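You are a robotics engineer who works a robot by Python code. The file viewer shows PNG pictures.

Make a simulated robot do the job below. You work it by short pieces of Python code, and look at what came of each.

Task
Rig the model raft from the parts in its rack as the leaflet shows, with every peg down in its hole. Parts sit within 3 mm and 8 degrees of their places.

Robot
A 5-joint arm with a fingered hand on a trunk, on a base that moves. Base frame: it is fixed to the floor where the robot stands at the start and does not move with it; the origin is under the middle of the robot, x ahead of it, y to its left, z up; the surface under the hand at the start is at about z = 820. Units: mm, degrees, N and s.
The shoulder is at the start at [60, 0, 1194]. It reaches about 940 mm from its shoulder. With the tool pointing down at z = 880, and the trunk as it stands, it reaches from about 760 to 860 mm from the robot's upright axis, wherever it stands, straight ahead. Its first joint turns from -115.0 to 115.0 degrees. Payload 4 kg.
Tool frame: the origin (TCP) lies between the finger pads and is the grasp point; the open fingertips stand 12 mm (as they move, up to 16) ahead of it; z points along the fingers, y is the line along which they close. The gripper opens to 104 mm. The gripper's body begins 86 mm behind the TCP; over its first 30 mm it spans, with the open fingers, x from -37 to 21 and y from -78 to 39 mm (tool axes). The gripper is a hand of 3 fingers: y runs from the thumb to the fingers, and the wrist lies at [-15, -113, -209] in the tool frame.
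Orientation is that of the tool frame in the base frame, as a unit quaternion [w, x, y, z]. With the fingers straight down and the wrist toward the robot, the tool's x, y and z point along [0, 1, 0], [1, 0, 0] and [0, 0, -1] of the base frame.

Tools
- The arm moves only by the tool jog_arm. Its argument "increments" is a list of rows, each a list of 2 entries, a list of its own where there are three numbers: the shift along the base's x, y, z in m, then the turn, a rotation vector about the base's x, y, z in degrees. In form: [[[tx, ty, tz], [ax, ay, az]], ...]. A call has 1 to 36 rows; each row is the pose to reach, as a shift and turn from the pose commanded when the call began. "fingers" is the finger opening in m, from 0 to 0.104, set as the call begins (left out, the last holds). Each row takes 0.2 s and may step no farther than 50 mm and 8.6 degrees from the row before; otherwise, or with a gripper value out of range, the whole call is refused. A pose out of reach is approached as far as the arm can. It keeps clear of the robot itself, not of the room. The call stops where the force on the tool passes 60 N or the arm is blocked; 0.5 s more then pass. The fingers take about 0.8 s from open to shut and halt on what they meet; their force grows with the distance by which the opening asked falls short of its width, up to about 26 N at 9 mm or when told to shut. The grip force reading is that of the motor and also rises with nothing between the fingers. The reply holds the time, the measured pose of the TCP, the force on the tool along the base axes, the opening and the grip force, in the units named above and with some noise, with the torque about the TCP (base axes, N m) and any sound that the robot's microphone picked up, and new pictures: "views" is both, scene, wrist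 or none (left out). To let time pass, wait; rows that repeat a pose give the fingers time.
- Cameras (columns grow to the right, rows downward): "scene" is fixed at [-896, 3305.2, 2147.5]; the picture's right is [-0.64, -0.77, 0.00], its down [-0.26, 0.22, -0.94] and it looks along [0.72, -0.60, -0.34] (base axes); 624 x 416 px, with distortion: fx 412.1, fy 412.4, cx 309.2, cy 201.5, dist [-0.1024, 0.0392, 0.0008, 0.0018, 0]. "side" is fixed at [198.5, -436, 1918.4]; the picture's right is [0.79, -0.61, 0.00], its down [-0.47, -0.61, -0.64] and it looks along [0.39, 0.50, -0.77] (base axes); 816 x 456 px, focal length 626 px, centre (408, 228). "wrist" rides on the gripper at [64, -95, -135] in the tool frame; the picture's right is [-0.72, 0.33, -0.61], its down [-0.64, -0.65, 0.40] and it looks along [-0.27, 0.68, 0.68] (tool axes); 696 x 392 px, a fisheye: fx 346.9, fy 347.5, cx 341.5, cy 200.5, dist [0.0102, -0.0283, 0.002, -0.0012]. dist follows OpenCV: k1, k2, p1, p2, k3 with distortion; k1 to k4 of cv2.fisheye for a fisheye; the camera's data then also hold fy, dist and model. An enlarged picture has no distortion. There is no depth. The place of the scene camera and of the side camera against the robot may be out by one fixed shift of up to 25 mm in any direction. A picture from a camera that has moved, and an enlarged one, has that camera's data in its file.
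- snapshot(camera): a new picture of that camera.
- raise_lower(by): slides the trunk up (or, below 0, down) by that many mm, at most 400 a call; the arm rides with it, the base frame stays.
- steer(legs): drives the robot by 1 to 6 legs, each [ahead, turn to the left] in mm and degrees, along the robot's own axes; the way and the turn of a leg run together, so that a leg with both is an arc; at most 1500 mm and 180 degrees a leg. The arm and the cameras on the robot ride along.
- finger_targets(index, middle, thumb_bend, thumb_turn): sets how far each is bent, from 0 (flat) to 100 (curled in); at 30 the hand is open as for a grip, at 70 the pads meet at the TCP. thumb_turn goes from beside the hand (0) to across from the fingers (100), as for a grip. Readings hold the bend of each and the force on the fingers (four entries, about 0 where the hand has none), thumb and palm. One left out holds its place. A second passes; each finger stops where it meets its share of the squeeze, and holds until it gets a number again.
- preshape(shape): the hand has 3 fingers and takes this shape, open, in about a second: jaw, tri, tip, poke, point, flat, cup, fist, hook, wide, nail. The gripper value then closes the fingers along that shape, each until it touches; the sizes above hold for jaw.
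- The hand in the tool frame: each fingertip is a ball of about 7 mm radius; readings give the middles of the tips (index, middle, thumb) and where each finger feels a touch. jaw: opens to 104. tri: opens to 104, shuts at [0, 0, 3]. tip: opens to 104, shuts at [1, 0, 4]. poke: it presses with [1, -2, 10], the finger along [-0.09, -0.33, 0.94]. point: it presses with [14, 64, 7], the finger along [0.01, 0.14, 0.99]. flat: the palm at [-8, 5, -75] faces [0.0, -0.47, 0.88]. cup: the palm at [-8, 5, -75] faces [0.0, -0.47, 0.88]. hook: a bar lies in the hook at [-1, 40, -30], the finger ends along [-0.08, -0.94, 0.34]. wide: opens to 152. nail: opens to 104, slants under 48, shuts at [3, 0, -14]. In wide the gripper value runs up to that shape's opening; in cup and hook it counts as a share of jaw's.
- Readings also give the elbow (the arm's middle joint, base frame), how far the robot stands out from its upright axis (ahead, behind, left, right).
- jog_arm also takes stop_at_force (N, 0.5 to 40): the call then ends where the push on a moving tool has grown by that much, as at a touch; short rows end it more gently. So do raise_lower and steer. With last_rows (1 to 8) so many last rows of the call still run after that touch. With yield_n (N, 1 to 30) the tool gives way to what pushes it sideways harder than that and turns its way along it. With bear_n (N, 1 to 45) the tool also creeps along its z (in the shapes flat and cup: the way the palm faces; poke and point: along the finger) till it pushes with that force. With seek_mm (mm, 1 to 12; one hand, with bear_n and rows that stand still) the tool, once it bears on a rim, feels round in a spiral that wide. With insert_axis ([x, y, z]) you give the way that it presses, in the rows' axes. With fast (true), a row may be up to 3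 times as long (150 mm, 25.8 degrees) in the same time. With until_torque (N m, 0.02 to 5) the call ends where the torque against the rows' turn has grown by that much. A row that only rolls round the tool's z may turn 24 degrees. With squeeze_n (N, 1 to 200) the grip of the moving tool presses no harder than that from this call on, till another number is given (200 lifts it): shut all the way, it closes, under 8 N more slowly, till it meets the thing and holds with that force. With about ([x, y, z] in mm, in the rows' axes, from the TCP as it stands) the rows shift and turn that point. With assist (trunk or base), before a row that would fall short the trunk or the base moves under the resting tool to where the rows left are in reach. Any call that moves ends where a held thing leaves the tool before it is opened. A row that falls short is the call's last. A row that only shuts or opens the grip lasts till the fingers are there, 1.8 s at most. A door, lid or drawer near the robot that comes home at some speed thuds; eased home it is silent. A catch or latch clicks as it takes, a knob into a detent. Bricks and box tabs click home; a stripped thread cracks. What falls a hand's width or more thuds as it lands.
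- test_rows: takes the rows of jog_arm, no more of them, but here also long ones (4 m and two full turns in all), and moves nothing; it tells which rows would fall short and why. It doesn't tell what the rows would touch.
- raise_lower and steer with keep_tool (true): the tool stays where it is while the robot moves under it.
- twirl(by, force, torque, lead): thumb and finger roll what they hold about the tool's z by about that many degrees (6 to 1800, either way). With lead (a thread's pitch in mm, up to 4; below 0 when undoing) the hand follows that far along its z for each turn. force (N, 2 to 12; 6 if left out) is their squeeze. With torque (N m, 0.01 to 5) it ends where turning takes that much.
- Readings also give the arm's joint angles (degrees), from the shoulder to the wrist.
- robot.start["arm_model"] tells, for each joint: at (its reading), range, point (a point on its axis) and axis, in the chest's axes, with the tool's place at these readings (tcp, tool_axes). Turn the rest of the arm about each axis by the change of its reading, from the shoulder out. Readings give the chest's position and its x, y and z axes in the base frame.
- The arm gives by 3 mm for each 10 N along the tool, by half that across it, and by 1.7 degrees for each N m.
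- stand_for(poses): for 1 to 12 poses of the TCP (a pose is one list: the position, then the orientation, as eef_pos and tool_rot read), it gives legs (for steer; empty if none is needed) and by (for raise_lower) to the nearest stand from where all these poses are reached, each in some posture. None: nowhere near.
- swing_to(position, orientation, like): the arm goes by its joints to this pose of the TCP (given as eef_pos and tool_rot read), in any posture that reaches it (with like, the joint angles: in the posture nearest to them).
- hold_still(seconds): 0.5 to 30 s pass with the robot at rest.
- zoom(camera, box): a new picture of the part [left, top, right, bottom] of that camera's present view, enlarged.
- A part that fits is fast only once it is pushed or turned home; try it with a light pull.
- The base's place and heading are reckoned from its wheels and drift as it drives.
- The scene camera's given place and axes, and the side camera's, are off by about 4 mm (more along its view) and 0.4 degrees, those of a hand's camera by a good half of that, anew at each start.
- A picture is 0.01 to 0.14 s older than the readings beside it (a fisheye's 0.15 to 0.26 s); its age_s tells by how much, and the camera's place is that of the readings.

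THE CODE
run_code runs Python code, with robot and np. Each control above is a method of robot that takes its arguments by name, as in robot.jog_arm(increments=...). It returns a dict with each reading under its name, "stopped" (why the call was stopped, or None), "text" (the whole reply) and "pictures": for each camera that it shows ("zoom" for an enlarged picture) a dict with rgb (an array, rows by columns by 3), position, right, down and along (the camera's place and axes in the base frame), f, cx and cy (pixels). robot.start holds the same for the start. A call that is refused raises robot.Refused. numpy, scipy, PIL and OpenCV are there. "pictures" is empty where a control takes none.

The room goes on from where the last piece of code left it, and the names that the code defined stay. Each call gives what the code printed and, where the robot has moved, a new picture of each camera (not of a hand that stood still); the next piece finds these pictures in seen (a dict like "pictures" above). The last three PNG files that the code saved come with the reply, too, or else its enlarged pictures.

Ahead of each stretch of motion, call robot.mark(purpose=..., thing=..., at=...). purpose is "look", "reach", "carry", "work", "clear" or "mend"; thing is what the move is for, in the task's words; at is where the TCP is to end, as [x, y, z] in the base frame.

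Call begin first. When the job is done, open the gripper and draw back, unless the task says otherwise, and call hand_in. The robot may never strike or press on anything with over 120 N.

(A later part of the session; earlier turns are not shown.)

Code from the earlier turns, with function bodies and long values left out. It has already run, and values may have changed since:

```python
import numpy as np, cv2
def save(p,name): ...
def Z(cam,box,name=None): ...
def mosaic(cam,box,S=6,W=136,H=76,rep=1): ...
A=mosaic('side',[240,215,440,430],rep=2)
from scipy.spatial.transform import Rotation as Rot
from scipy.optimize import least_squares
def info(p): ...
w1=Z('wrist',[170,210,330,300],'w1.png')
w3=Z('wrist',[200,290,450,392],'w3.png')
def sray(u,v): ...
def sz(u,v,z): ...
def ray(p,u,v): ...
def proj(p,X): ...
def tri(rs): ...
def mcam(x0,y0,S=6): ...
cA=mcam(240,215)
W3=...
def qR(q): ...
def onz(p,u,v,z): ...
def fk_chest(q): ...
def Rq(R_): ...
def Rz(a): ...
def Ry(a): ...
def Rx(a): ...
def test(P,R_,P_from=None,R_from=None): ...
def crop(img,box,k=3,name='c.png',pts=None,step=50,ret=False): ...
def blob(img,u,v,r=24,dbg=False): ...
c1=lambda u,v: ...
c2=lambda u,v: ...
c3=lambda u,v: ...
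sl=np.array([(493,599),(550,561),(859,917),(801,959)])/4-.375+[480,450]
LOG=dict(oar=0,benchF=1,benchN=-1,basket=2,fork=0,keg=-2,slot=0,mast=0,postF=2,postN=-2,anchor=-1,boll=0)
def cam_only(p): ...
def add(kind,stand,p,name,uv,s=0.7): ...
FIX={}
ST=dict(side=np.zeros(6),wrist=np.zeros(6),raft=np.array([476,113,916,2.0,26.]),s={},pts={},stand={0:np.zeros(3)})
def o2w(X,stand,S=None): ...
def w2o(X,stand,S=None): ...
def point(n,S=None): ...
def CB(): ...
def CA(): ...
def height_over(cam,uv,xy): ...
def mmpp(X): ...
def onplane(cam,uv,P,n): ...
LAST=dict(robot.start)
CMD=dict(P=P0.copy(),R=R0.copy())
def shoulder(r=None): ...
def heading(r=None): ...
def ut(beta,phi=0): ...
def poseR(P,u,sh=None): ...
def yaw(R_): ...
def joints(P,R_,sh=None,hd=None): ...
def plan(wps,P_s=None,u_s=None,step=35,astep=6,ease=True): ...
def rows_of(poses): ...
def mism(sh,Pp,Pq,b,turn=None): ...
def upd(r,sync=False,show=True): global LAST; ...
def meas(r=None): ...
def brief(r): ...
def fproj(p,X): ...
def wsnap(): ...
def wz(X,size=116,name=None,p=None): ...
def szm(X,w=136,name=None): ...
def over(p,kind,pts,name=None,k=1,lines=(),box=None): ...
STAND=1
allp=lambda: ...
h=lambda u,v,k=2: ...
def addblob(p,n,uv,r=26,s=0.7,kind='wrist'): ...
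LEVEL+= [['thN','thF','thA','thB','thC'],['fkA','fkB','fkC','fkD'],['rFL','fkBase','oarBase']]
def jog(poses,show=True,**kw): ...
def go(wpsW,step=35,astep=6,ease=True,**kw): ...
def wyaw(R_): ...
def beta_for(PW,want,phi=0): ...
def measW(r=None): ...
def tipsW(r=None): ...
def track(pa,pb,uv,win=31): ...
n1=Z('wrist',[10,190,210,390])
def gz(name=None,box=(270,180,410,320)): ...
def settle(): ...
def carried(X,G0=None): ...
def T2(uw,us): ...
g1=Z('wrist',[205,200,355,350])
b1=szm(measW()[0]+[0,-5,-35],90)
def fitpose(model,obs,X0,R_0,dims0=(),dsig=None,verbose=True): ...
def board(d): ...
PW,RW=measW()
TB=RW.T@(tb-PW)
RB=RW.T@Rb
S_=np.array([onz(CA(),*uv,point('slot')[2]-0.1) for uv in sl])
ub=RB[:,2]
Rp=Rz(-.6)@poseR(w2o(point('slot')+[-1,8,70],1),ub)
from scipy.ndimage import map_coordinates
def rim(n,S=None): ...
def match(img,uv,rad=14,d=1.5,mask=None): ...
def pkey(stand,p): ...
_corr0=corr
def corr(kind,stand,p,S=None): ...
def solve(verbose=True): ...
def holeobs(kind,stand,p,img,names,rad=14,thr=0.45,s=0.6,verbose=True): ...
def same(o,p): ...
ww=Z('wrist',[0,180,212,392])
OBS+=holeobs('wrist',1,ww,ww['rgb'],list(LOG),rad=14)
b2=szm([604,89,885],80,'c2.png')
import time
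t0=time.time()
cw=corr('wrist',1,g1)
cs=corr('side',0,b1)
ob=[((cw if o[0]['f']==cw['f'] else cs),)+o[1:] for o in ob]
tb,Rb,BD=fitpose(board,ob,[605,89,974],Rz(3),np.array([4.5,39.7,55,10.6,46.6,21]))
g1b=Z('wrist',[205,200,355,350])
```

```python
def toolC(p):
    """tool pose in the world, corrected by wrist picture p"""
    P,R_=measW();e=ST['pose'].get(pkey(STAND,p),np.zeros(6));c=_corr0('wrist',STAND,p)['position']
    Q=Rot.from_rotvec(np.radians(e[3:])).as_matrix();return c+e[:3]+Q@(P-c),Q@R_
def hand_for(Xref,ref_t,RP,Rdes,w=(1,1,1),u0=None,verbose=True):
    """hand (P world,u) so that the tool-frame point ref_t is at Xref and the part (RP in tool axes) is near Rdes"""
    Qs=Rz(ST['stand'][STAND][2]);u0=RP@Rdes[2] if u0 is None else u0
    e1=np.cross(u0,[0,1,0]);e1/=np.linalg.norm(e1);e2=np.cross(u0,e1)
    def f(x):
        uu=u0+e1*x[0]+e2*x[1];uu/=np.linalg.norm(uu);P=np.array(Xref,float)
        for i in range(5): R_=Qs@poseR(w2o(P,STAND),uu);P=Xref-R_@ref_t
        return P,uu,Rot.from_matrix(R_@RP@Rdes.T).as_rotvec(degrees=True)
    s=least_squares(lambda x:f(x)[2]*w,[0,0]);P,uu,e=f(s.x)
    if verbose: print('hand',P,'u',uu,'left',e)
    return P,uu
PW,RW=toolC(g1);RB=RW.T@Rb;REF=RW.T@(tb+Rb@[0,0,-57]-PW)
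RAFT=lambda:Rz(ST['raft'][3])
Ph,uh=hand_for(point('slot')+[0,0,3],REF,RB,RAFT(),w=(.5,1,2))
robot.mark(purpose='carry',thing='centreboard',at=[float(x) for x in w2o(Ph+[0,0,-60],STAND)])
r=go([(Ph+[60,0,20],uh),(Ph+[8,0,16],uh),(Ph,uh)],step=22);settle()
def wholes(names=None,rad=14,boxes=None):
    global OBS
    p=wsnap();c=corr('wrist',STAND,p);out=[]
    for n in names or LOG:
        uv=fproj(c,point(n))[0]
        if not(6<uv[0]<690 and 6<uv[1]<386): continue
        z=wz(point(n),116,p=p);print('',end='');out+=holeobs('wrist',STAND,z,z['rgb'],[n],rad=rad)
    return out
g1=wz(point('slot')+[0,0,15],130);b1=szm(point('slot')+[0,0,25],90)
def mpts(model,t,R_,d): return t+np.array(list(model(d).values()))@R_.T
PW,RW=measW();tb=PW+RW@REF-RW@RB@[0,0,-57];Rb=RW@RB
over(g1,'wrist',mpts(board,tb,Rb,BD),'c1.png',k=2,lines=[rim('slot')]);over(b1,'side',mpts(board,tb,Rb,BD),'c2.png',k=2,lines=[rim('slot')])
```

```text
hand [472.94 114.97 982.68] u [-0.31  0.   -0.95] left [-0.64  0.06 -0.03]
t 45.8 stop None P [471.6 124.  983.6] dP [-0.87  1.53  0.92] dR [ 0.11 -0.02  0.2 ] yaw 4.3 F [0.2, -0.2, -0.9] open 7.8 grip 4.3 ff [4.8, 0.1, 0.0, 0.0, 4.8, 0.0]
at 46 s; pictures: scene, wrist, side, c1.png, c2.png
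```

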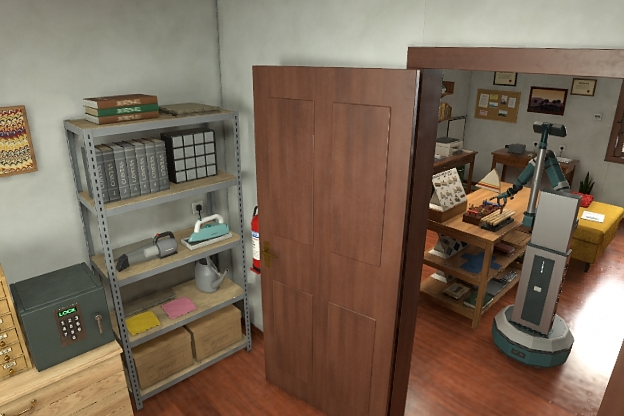

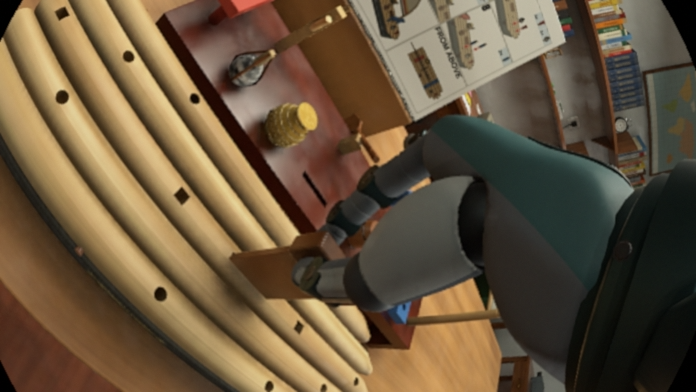

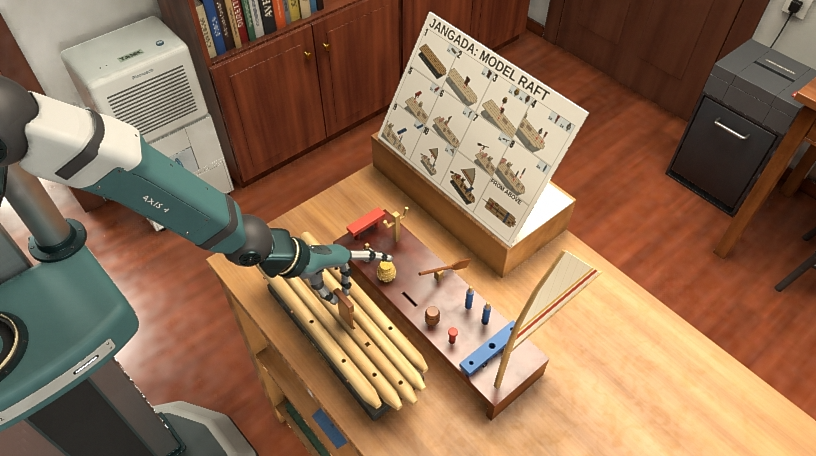

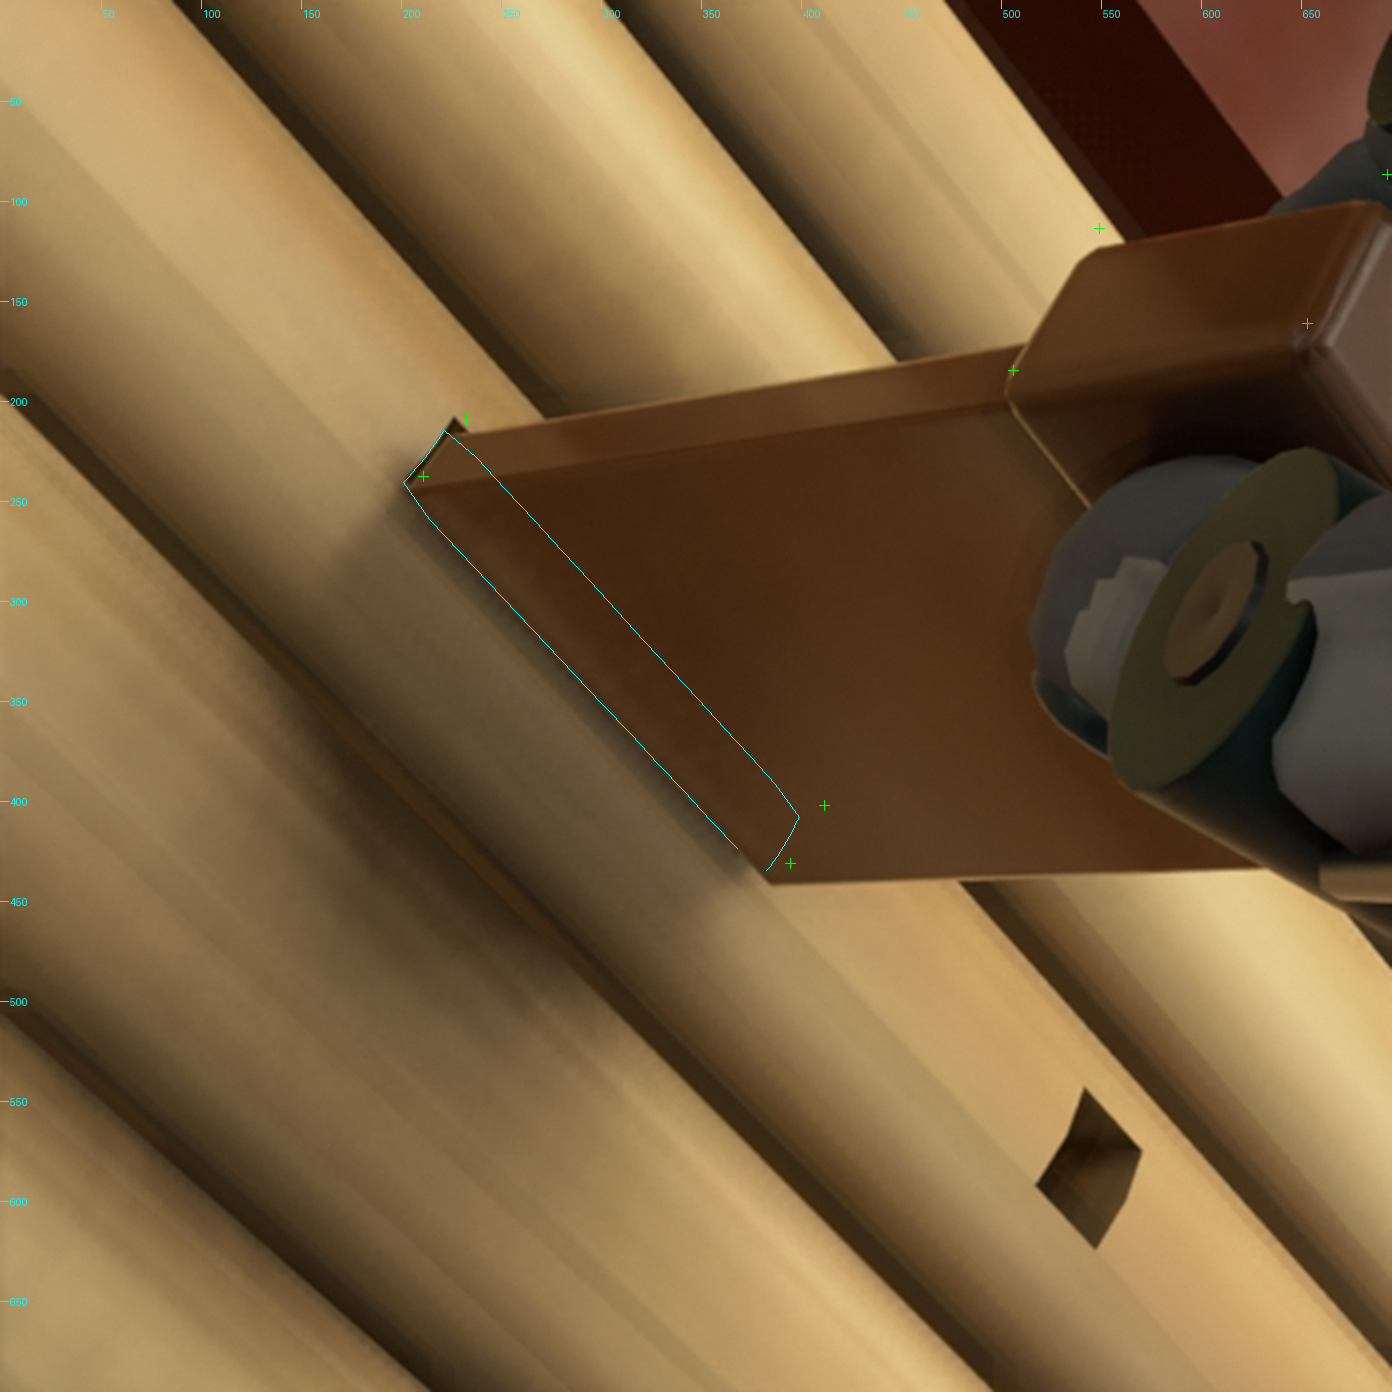

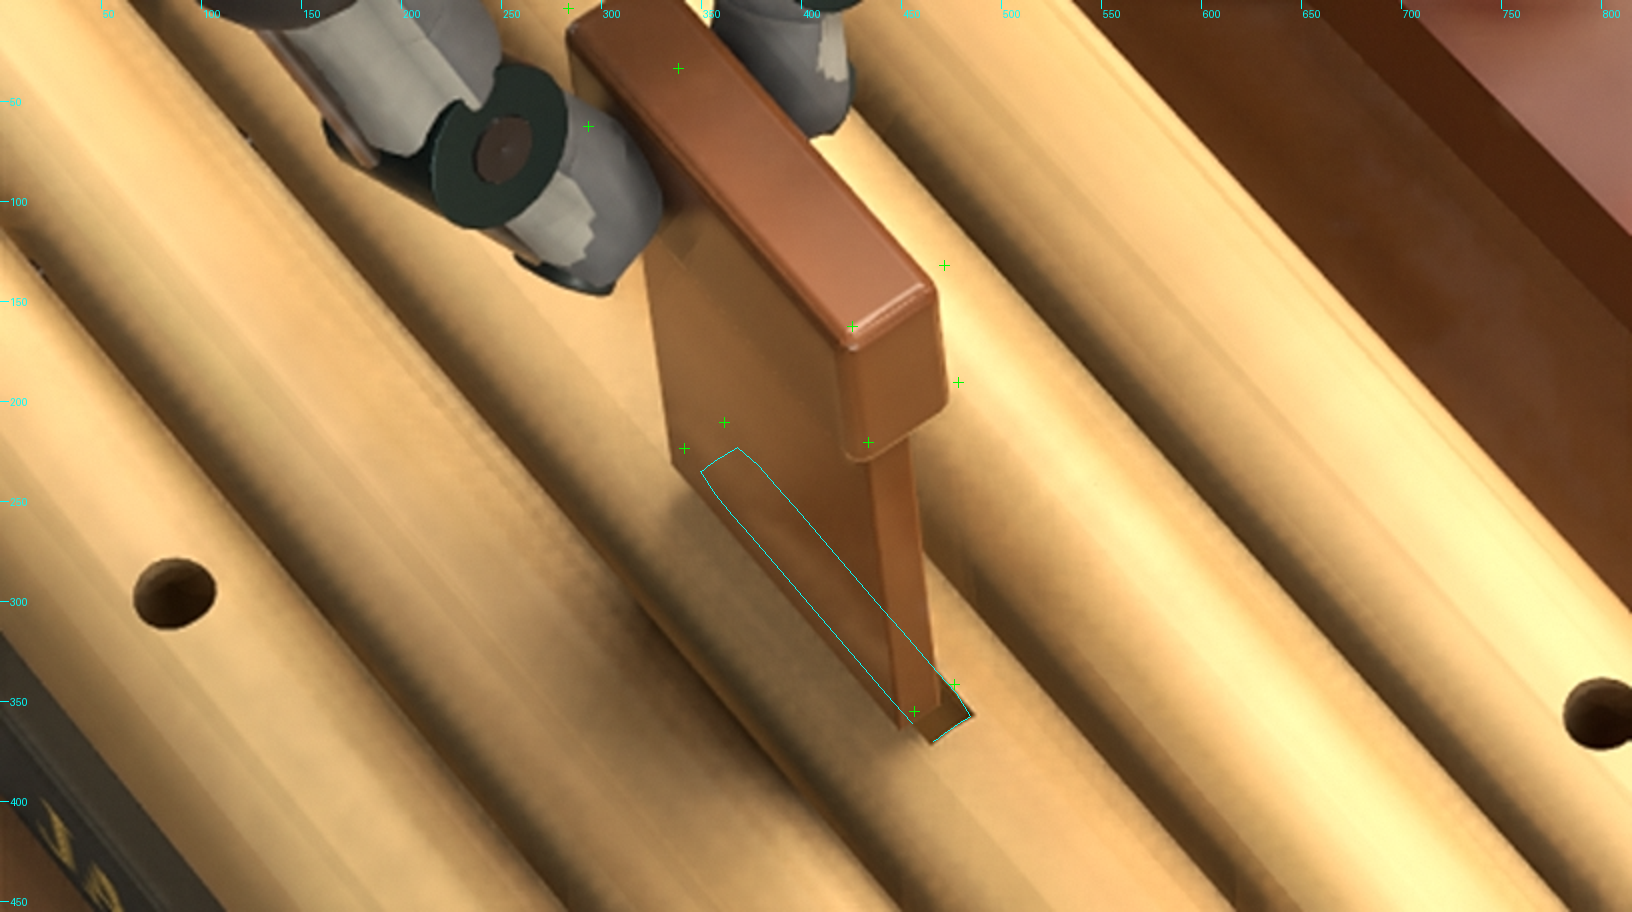

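```python
P,R_=meas();print(R_.T@(g1['position']-P))
nw=wholes(['oar','benchF','benchN','basket','fork','keg','mast','postN'],rad=22);OBS+=nw;solve()
cw=corr('wrist',1,g1);cs=corr('side',0,b1)
ob=[(cw,n,h(*uv),s) for n,uv,s in [('ban',(411,490),1),('bax',(454,436),1),('bfn',(770,885),.7),('tan',(1305,341),3.5),('han',(1002,392),3.5),('hax',(1094,246),3.5)]]
ob+=[(cs,n,h(*uv),s) for n,uv,s in [('ban',(672,464),.7),('bfn',(900,730),.7),('bfx',(940,704),1),('tan',(564,29),1.5),('tfx',(939,287),1.5),('tfn',(848,351),1.5),('hfx',(950,404),1.5)]]
tb,Rb,_=fitpose(board,ob,tb,Rb,BD,dsig=.1)
def rel(X,n): return RAFT().T@(X-point(n))
print('bottom centre rel. slot',rel(tb+Rb@[0,0,-_[2]],'slot'),Rot.from_matrix(Rb@RAFT().T).as_rotvec(degrees=True))
```

```text
[  62.18  -94.51 -135.3 ]
oar [ 0. -4.] 0.81; 
benchF [ 1.4 -6.5] 0.75; 
benchN [-0.3 -5.7] 0.76; 
basket [ 3.3 -6.6] 0.9; 
fork [ 2.8 -6.5] 0.8; 
keg [ 1.5 -4.4] 0.81; 
mast [ 4.3 -1.8] 0.81; 
rms 0.39903557771554354
side [  0.02   1.06 -10.98  -0.18  -0.    -0.31] wrist [-1.19  1.4  -0.04 -0.1  -0.05 -0.06] raft [475.82 105.31 907.7    1.73  26.03]
{'oar': 210.1, 'benchF': 160.1, 'basket': 112.0, 'fork': 70.0, 'keg': 42.0, 'mast': -60.1, 'anchor': -115.1, 'boll': -155.2}
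{0: array([0., 0., 0.]), 1: array([ 0.15, -9.12, -0.64])}
   [1.0, 369.8, 217.8, 1092.9] [ 0.05 -0.45 -0.87  0.02  0.04  0.06]
   [0.0, 251.4, 231.1, 1338.8] [ 0.03  0.15  0.19  0.03 -0.08 -0.03]
   [1.0, 505.8, 195.4, 1103.5] [-1.39 -0.16  0.58 -0.05  0.11 -0.02]
   [1.0, 499.6, 214.0, 1074.7] [ 0.91 -0.08 -0.52  0.01 -0.04 -0.04]
   [1.0, 217.2, 125.6, 1338.3] [ 0.14  0.34  0.44  0.03  0.03 -0.  ]
t [473.65 106.49 967.71] rot [-0.13  0.43  1.39] dims [ 4.93 39.82 57.12 10.76 46.91 20.69] rms 0.57 sd [0.11 0.1  0.13 0.11 0.12 0.15]
bottom centre rel. slot [-2.57  1.12  2.89] [-0.14  0.43 -0.34]
at 46 s; pictures: 186_zoom.png, 187_zoom.png, 188_zoom.png
```

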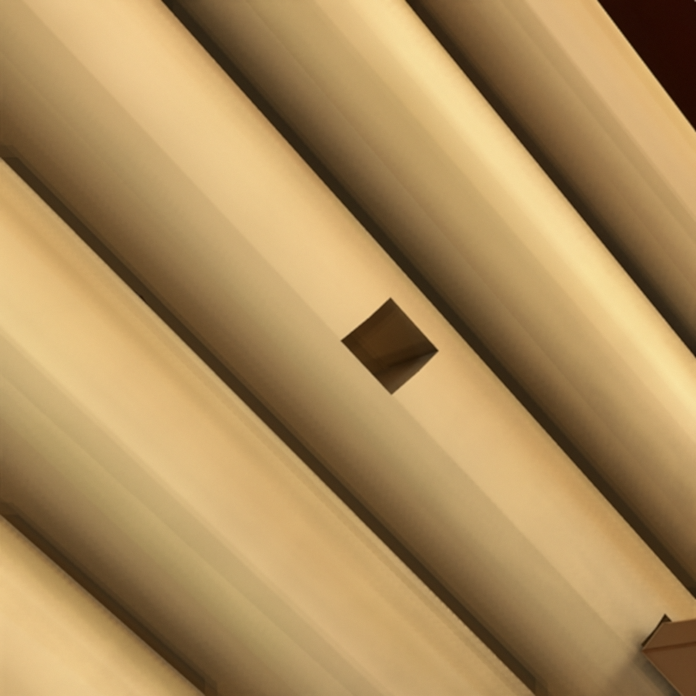

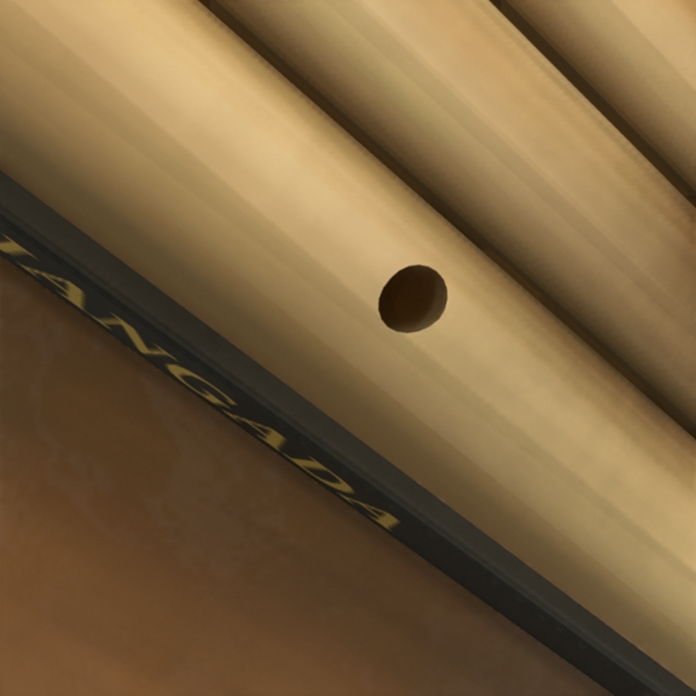

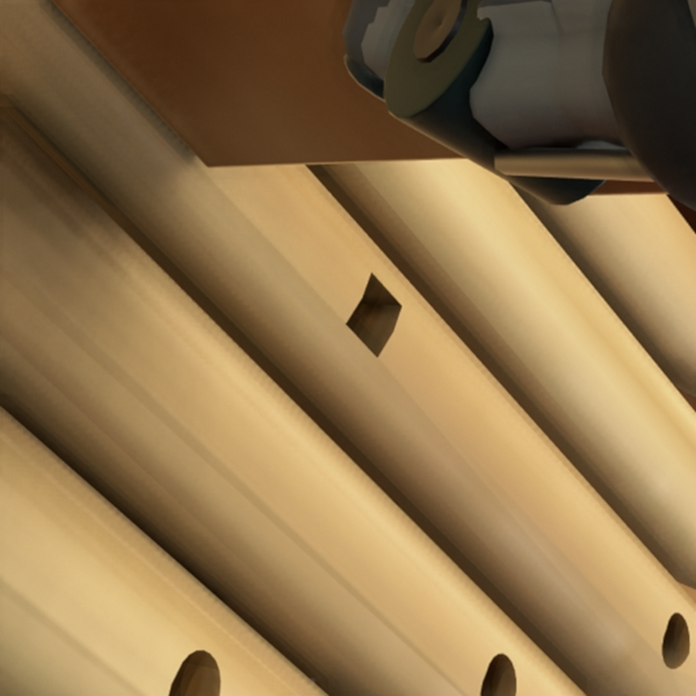

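```python
def camR(c): return np.array([c['right'],c['down'],c['along']]).T
def to_cam(c,t,R_): return camR(c).T@(t-c['position']),camR(c).T@R_
def from_cam(c,tc,Rc): return c['position']+camR(c)@tc,camR(c)@Rc
def locate(names=None,rad=22,thr=0.55,keep=True,verbose=True):
    p=wsnap();c=corr('wrist',STAND,p);ob_=[]
    for n in names or LOG:
        uv=fproj(c,point(n))[0]
        if not(8<uv[0]<688 and 8<uv[1]<384): continue
        z=wz(point(n),116,p=p);ob_+=holeobs('wrist',STAND,z,z['rgb'],[n],rad=rad,thr=thr,verbose=False)
    key=pkey(STAND,p)
    def res(e):
        ST['pose'][key]=e
        return np.r_[np.concatenate([(proj(corr('wrist',STAND,o[2]),point(o[3]))-o[4:6])/o[6] for o in ob_]+[[]]),e/[.8,.8,.8,.15,.15,.15]]
    s=least_squares(res,np.zeros(6),loss='soft_l1');r_=res(s.x)
    bad=[i for i in range(len(ob_)) if np.hypot(*r_[2*i:2*i+2])>4]
    if verbose: print('located',[o[3] for o in ob_],'bad',[ob_[i][3] for i in bad],s.x,'rms %.2f'%np.sqrt(np.mean(r_**2)))
    if keep: OBS.extend([o for i,o in enumerate(ob_) if i not in bad])
    return corr('wrist',STAND,p)
def nudge(d,u=None,step=3,**kw):
    return go([(o2w(CMD['P'],STAND)+d,CMD['R'][2] if u is None else u)],step=step,ease=False,**kw)
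BD=_;INH=to_cam(cw,tb,Rb)
r=nudge(RAFT()@[2.57,-1.12,-1.7],step=4);settle()
FREE=['oar','benchF','benchN','basket','fork','keg','mast']
cw=locate(FREE);tb,Rb=from_cam(cw,*INH);print(rel(tb+Rb@[0,0,-BD[2]],'slot'),Rot.from_matrix(Rb@RAFT().T).as_rotvec(degrees=True))
g1=wz(point('slot')+[0,0,5],100);b1=szm(point('slot')+[0,0,5],60)
over(g1,'wrist',mpts(board,tb,Rb,BD),'c1.png',k=2);over(b1,'side',mpts(board,tb,Rb,BD),'c2.png',k=2)
```

```text
t 46.7 stop None P [474.6 121.6 982.2] dP [-0.49  0.14  1.22] dR [ 0.11 -0.02  0.21] yaw 4.3 F [0.3, -0.1, 0.6] open 7.8 grip 4.5 ff [4.9, 0.0, 0.1, 0.1, 4.8, 0.0]
located ['oar', 'benchF', 'benchN', 'basket', 'fork', 'keg', 'mast'] bad [] [-0.87  0.14 -0.27  0.03  0.04 -0.02] rms 0.33
[-0.16  0.61  1.89] [-0.11  0.45 -0.32]
at 47 s; pictures: scene, wrist, side, c1.png, c2.png
```

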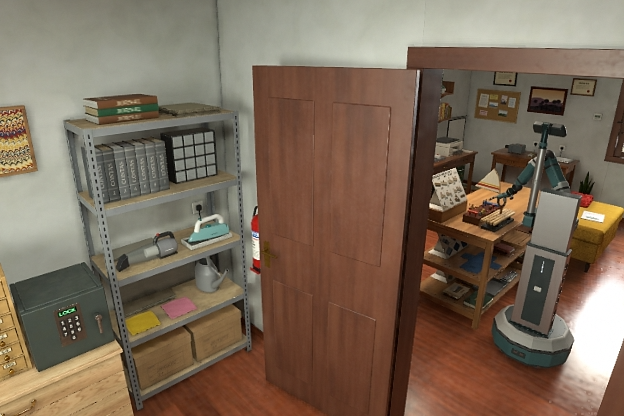

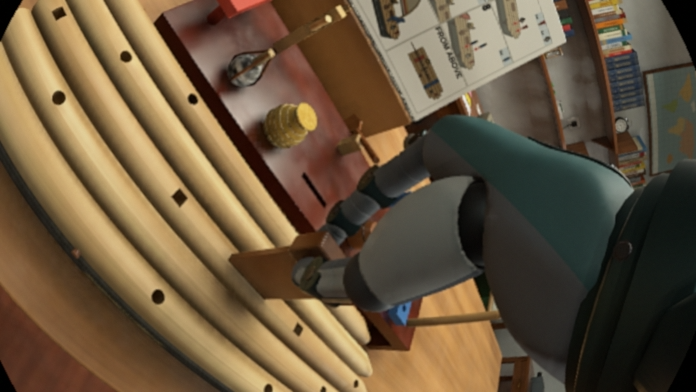

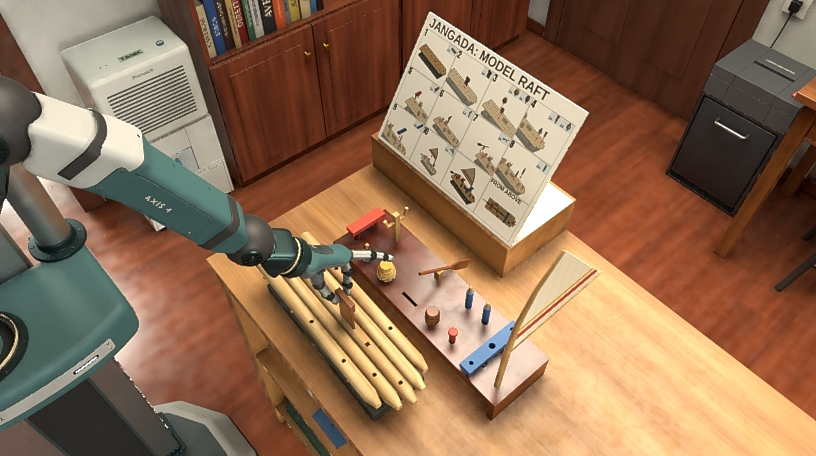

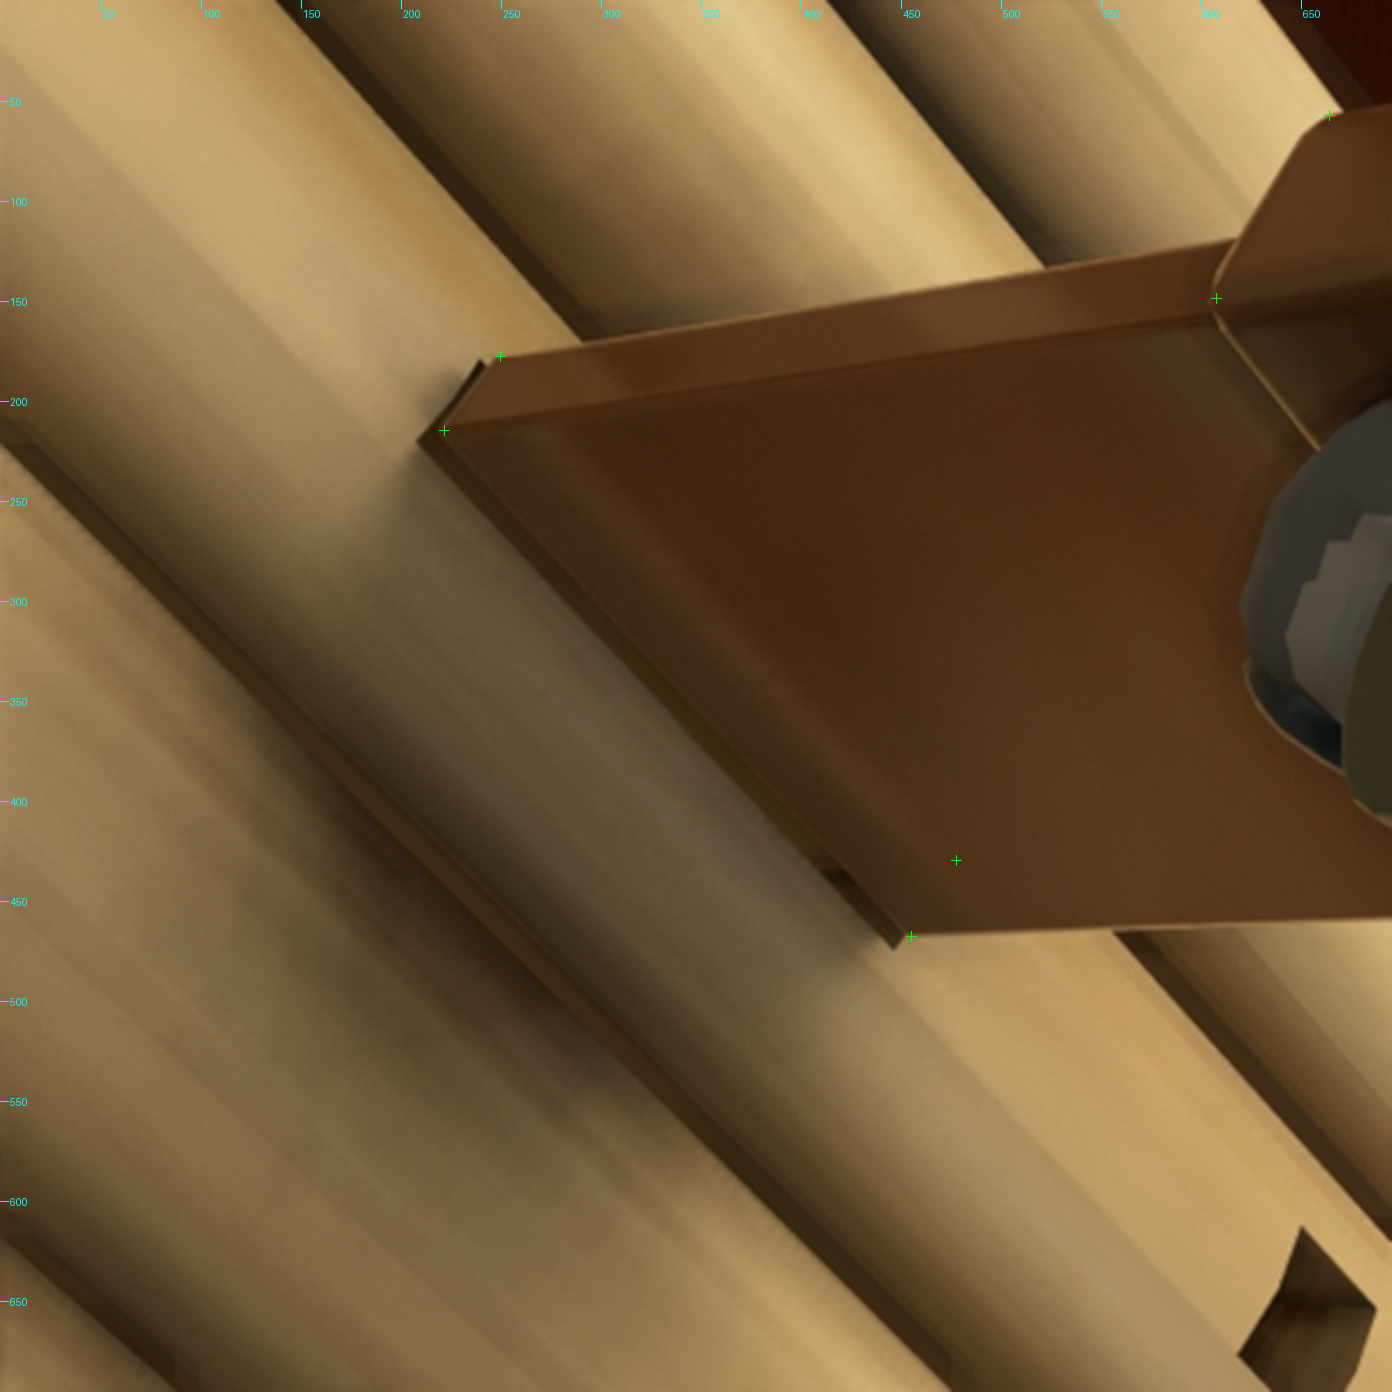

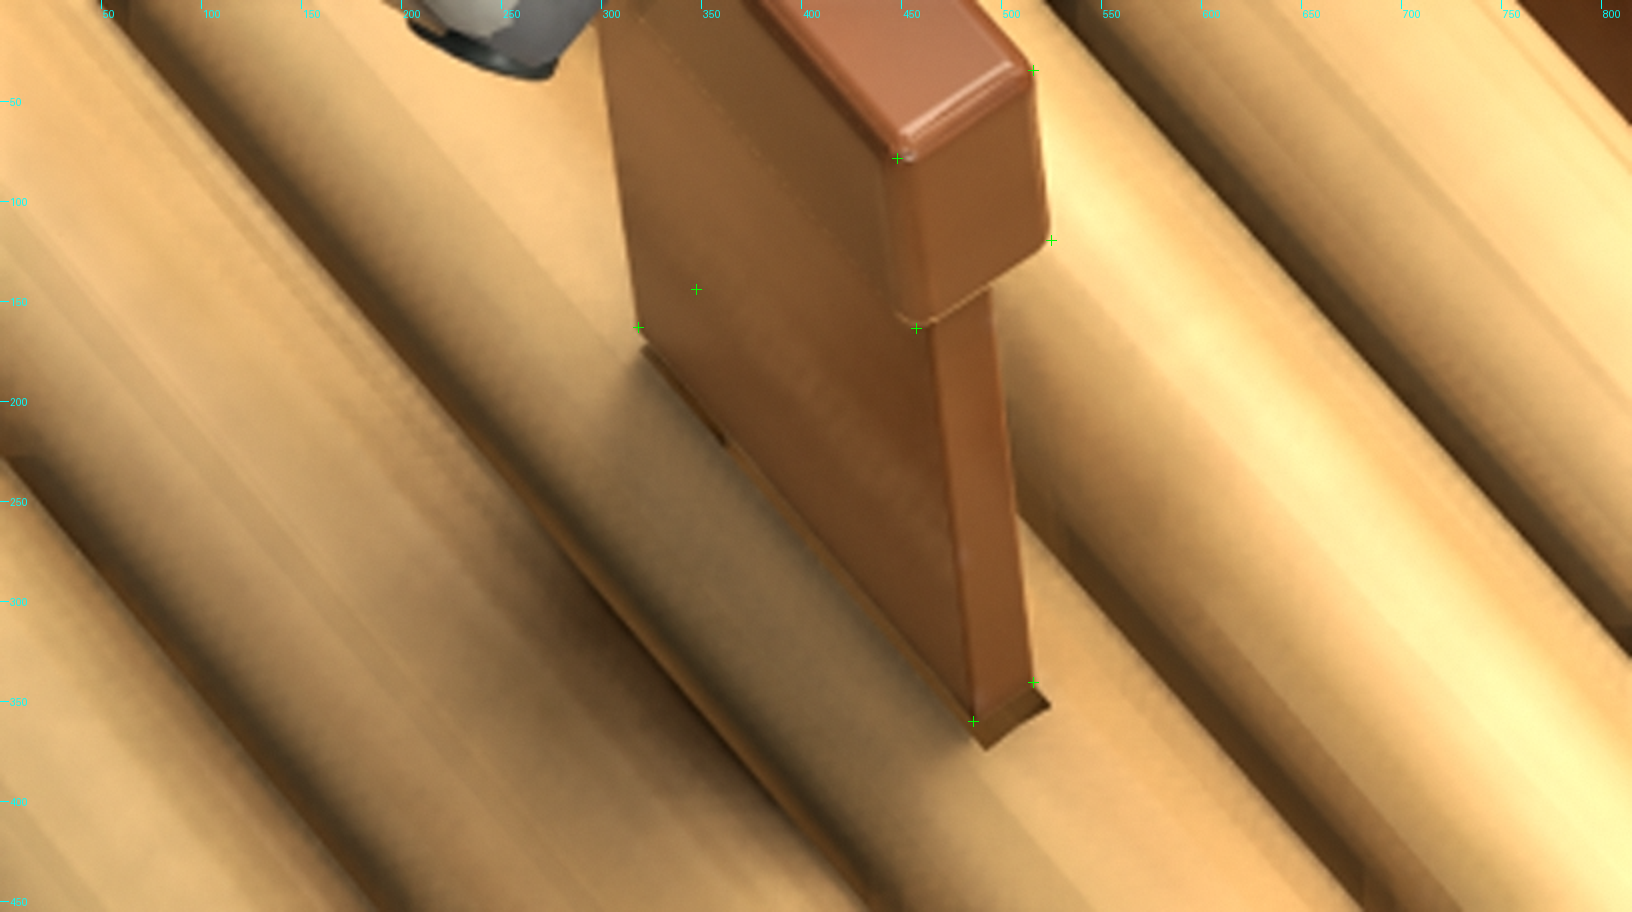

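```python
def down(d0,depth,step=2.5,force=2.0,u=None,**kw):
    Pc=o2w(CMD['P'],STAND);u=CMD['R'][2] if u is None else u;d0=np.array(d0,float)
    ps=[Pc+d0]+[Pc+[d0[0],d0[1],z] for z in np.linspace(d0[2],-depth,max(1,int(np.ceil((depth+d0[2])/step)))+1)[1:]]
    poses=[(w2o(p,STAND),poseR(w2o(p,STAND),u)) for p in ps]
    return jog(poses,stop_at_force=force,**kw)
r=down(RAFT()@[0.16,-0.6,-0.6],10);settle();print(LAST['mean force'])
cw=locate(FREE);tb,Rb=from_cam(cw,*INH);print(rel(tb+Rb@[0,0,-BD[2]],'slot'),Rot.from_matrix(Rb@RAFT().T).as_rotvec(degrees=True))
g1=wz(point('slot')+[0,0,15],130);b1=szm(point('slot')+[0,0,15],70)
over(g1,'wrist',mpts(board,tb,Rb,BD),'c1.png',k=1);over(b1,'side',mpts(board,tb,Rb,BD),'c2.png',k=1)
```

```text
t 48.6 stop None P [475.8 121.9 971.6] dP [0.53 1.04 0.62] dR [-0.05 -0.02  0.26] yaw 4.3 F [0.3, 0.4, -0.1] open 7.8 grip 4.5 ff [4.8, 0.1, 0.0, 0.1, 4.9, 0.1]
[0.32, -0.2, 0.03]
located ['benchF', 'benchN', 'basket', 'fork', 'keg', 'mast'] bad [] [-0.65  0.45  0.83  0.   -0.05  0.03] rms 0.38
[ 0.22 -0.02 -9.06] [-0.15  0.41 -0.34]
at 49 s; pictures: scene, wrist, side, c1.png, c2.png
```

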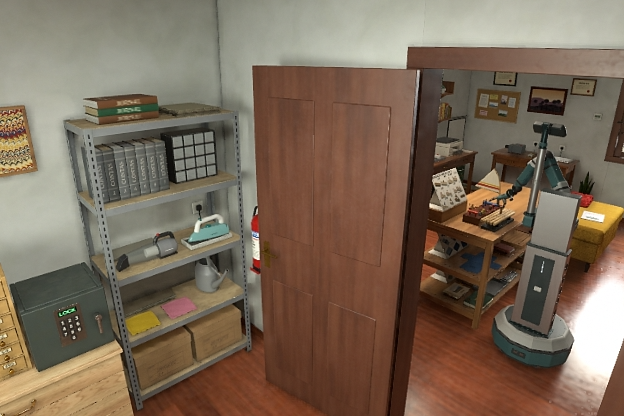

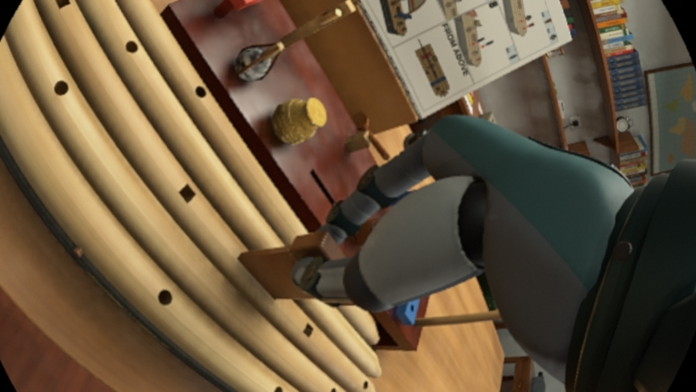

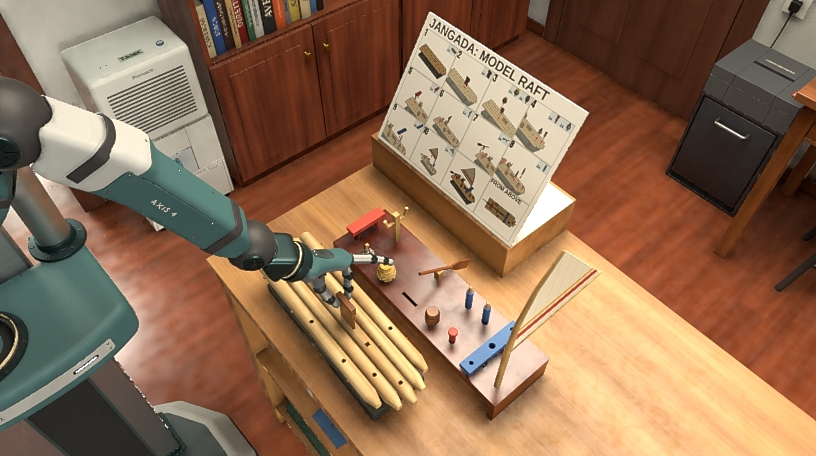

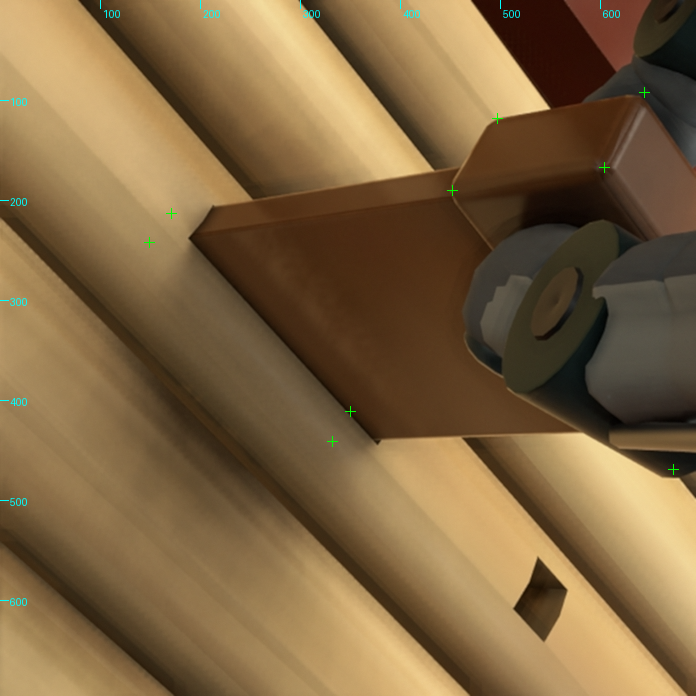

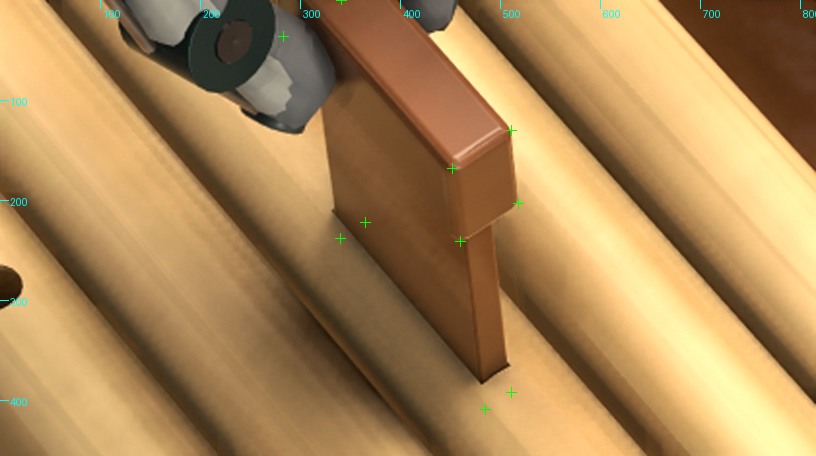

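```python
r=go([(o2w(CMD['P'],STAND)+[-0.4,-0.1,-44],CMD['R'][2])],step=6,ease=False,stop_at_force=3)
if not r['stopped']: r=down([0,0,-1],7,step=1.5,force=2.5)
settle();print(LAST['mean force'])
cw=locate(FREE);tb,Rb=from_cam(cw,*INH);print(rel(tb,'slot'))
g1=wz(point('slot')+[0,0,10],130);b1=szm(point('slot')+[0,0,10],70)
over(g1,'wrist',mpts(board,point('slot'),RAFT(),BD),'c1.png',k=1);over(b1,'side',mpts(board,point('slot'),RAFT(),BD),'c2.png',k=1)
```

```text
t 51.3 stop None P [474.9 120.9 927.7] dP [0.03 0.14 0.72] dR [-0.05 -0.02  0.29] yaw 4.3 F [0.0, -0.2, -0.6] open 7.8 grip 4.9 ff [4.8, 0.0, 0.0, 0.1, 4.8, 0.1]
t 52.8 stop stopped in row 5: the force on the tool changed by as much as was asked; the commanded pose now lies on the row's line, as far along as the tool got P [474.6 121.6 923.6] dP [0. 0. 0.] dR [0. 0. 0.] yaw 4.3 F [0.5, -0.3, 0.7] open 7.9 grip 3.8 ff [4.1, 0.0, 0.0, 0.1, 3.5, 0.0]
[1.05, 0.21, 0.34]
located ['benchN', 'basket', 'fork', 'keg', 'mast'] bad [] [-0.69  0.07  0.13  0.06  0.01 -0.02] rms 0.32
[0.4  0.18 0.46]
at 53 s; pictures: scene, wrist, side, c1.png, c2.png
```

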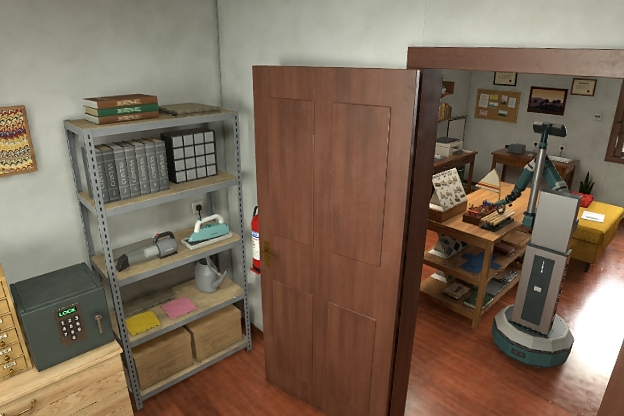

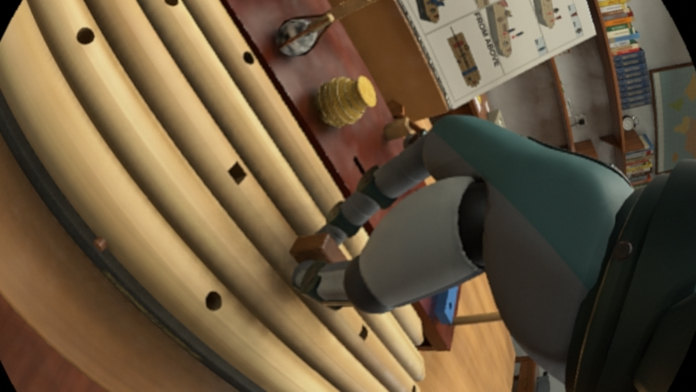

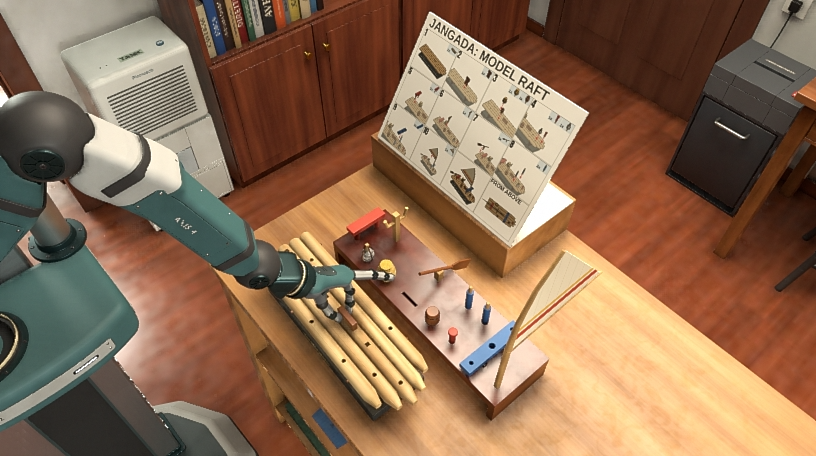

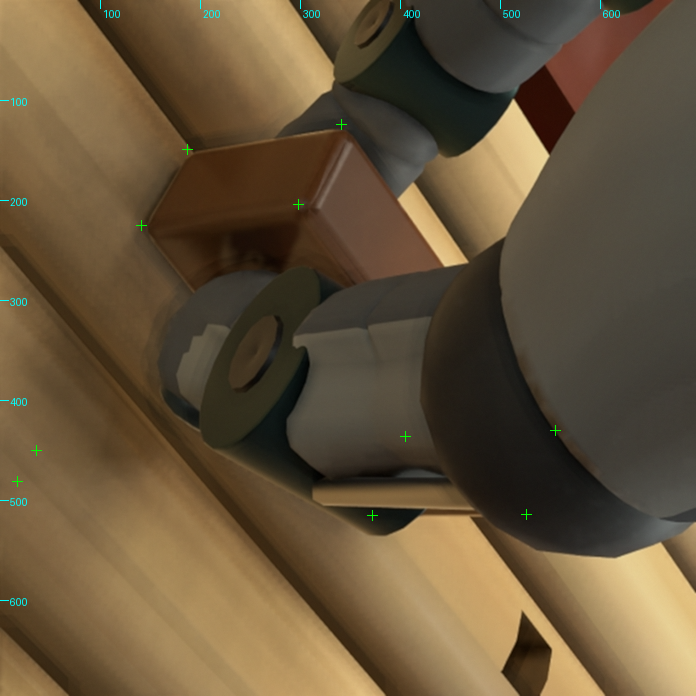

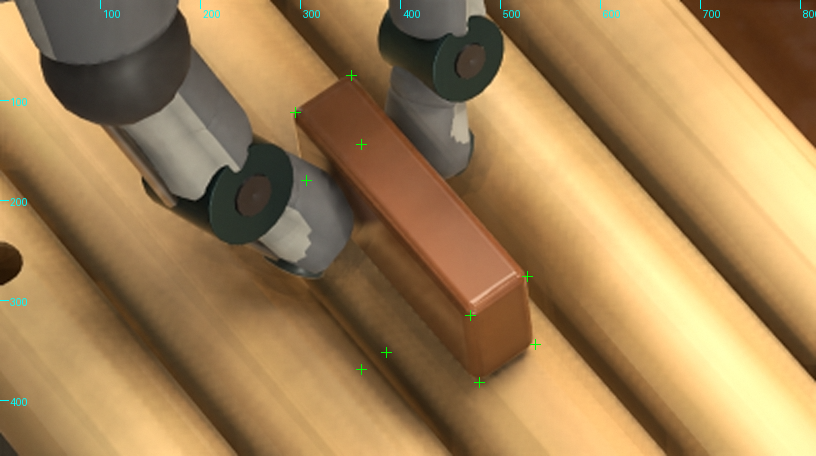

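```python
def mark(purpose,thing,W): robot.mark(purpose=purpose,thing=thing,at=[float(x) for x in w2o(W,STAND)])
def cmdW(): return o2w(CMD['P'],STAND)
BIAS=np.zeros(3)
def jog(poses,show=True,**kw):
    global LAST
    P_s=CMD['P'].copy();r=robot.jog_arm(increments=rows_of(poses),**kw);LAST=r
    if not r['stopped']: CMD['P'],CMD['R']=poses[-1][0].copy(),poses[-1][1].copy()
    elif 'changed by as much' in r['stopped']:
        Pm=meas(r)[0]-BIAS;pts=[P_s]+[p for p,_ in poses];Rs_=[CMD['R']]+[q for _,q in poses];best=None
        for i in range(len(pts)-1):
            d=pts[i+1]-pts[i];t=np.clip((Pm-pts[i])@d/max(d@d,1e-9),0,1);X=pts[i]+t*d;e=np.linalg.norm(X-Pm)
            if best is None or e<best[0]: best=(e,X,Rs_[i+1] if t>.5 else Rs_[i])
        CMD['P'],CMD['R']=best[1].copy(),best[2].copy()
    else: CMD['P'],CMD['R']=meas(r)
    if show: brief(r)
    if 'sound' in r['text'] or 'heard' in r['text']: print([l for l in r['text'].split('\n') if 'sound' in l or 'heard' in l])
    return r
solve(False)
mark('clear','centreboard',cmdW()+[0,8,45])
r=robot.preshape(shape='tri');upd(r);print(r['fingertips'])
BK=point('baskT');zr=point('rFL')[2];print(BK,zr)
U0=ut(0);G=np.array([BK[0],BK[1],zr+15.5+3.6]);Rg=poseR(w2o(G,STAND),U0);G=G+Rg@[1.8,0,0]
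mark('reach','basket',G)
r=go([(cmdW()+[4,8,40],CMD['R'][2]),([555,140,975],ut(5)),(G+[0,0,42],U0)],fingers=0.058,step=30);print(r['fingertips']);settle()
cw=locate();g1=wz(BK+[0,0,-10],130);b1=szm(BK+[0,0,10],100)
over(g1,'wrist',list(tipsW())+[BK],'c1.png');over(b1,'side',list(tipsW())+[BK],'c2.png')
```

```text
t 54.2 stop None P [474.7 121.5 923.1] dP [ 0.1 -0.1 -0.5] dR [0. 0. 0.] yaw 4.3 F [-0.1, -0.1, 0.1] open 101.5 grip 0.0 ff [0.1, 0.0, 0.0, 0.0, 0.1, 0.1]
[[7.3, 57.0, 3.5], [-9.2, 61.0, 3.9], [0.1, -58.4, 2.3]]
[601.14 157.95 923.52] 883.7729458992958
t 56.5 stop None P [601.3 169.  944.8] dP [ 0.43 -0.43 -0.07] dR [ 0.18  0.14 -0.34] yaw -12.8 F [0.2, -0.1, -0.3] open 56.8 grip 0.1 ff [0.0, 0.0, 0.1, 0.0, 0.0, 0.1]
[[8.4, 36.2, 4.1], [-9.0, 36.4, 4.3], [0.3, -37.8, 3.0]]
located ['benchF', 'basket'] bad [] [-0.12 -0.56  0.39 -0.05  0.02  0.02] rms 0.30
at 57 s; pictures: scene, wrist, side, c1.png, c2.png
```

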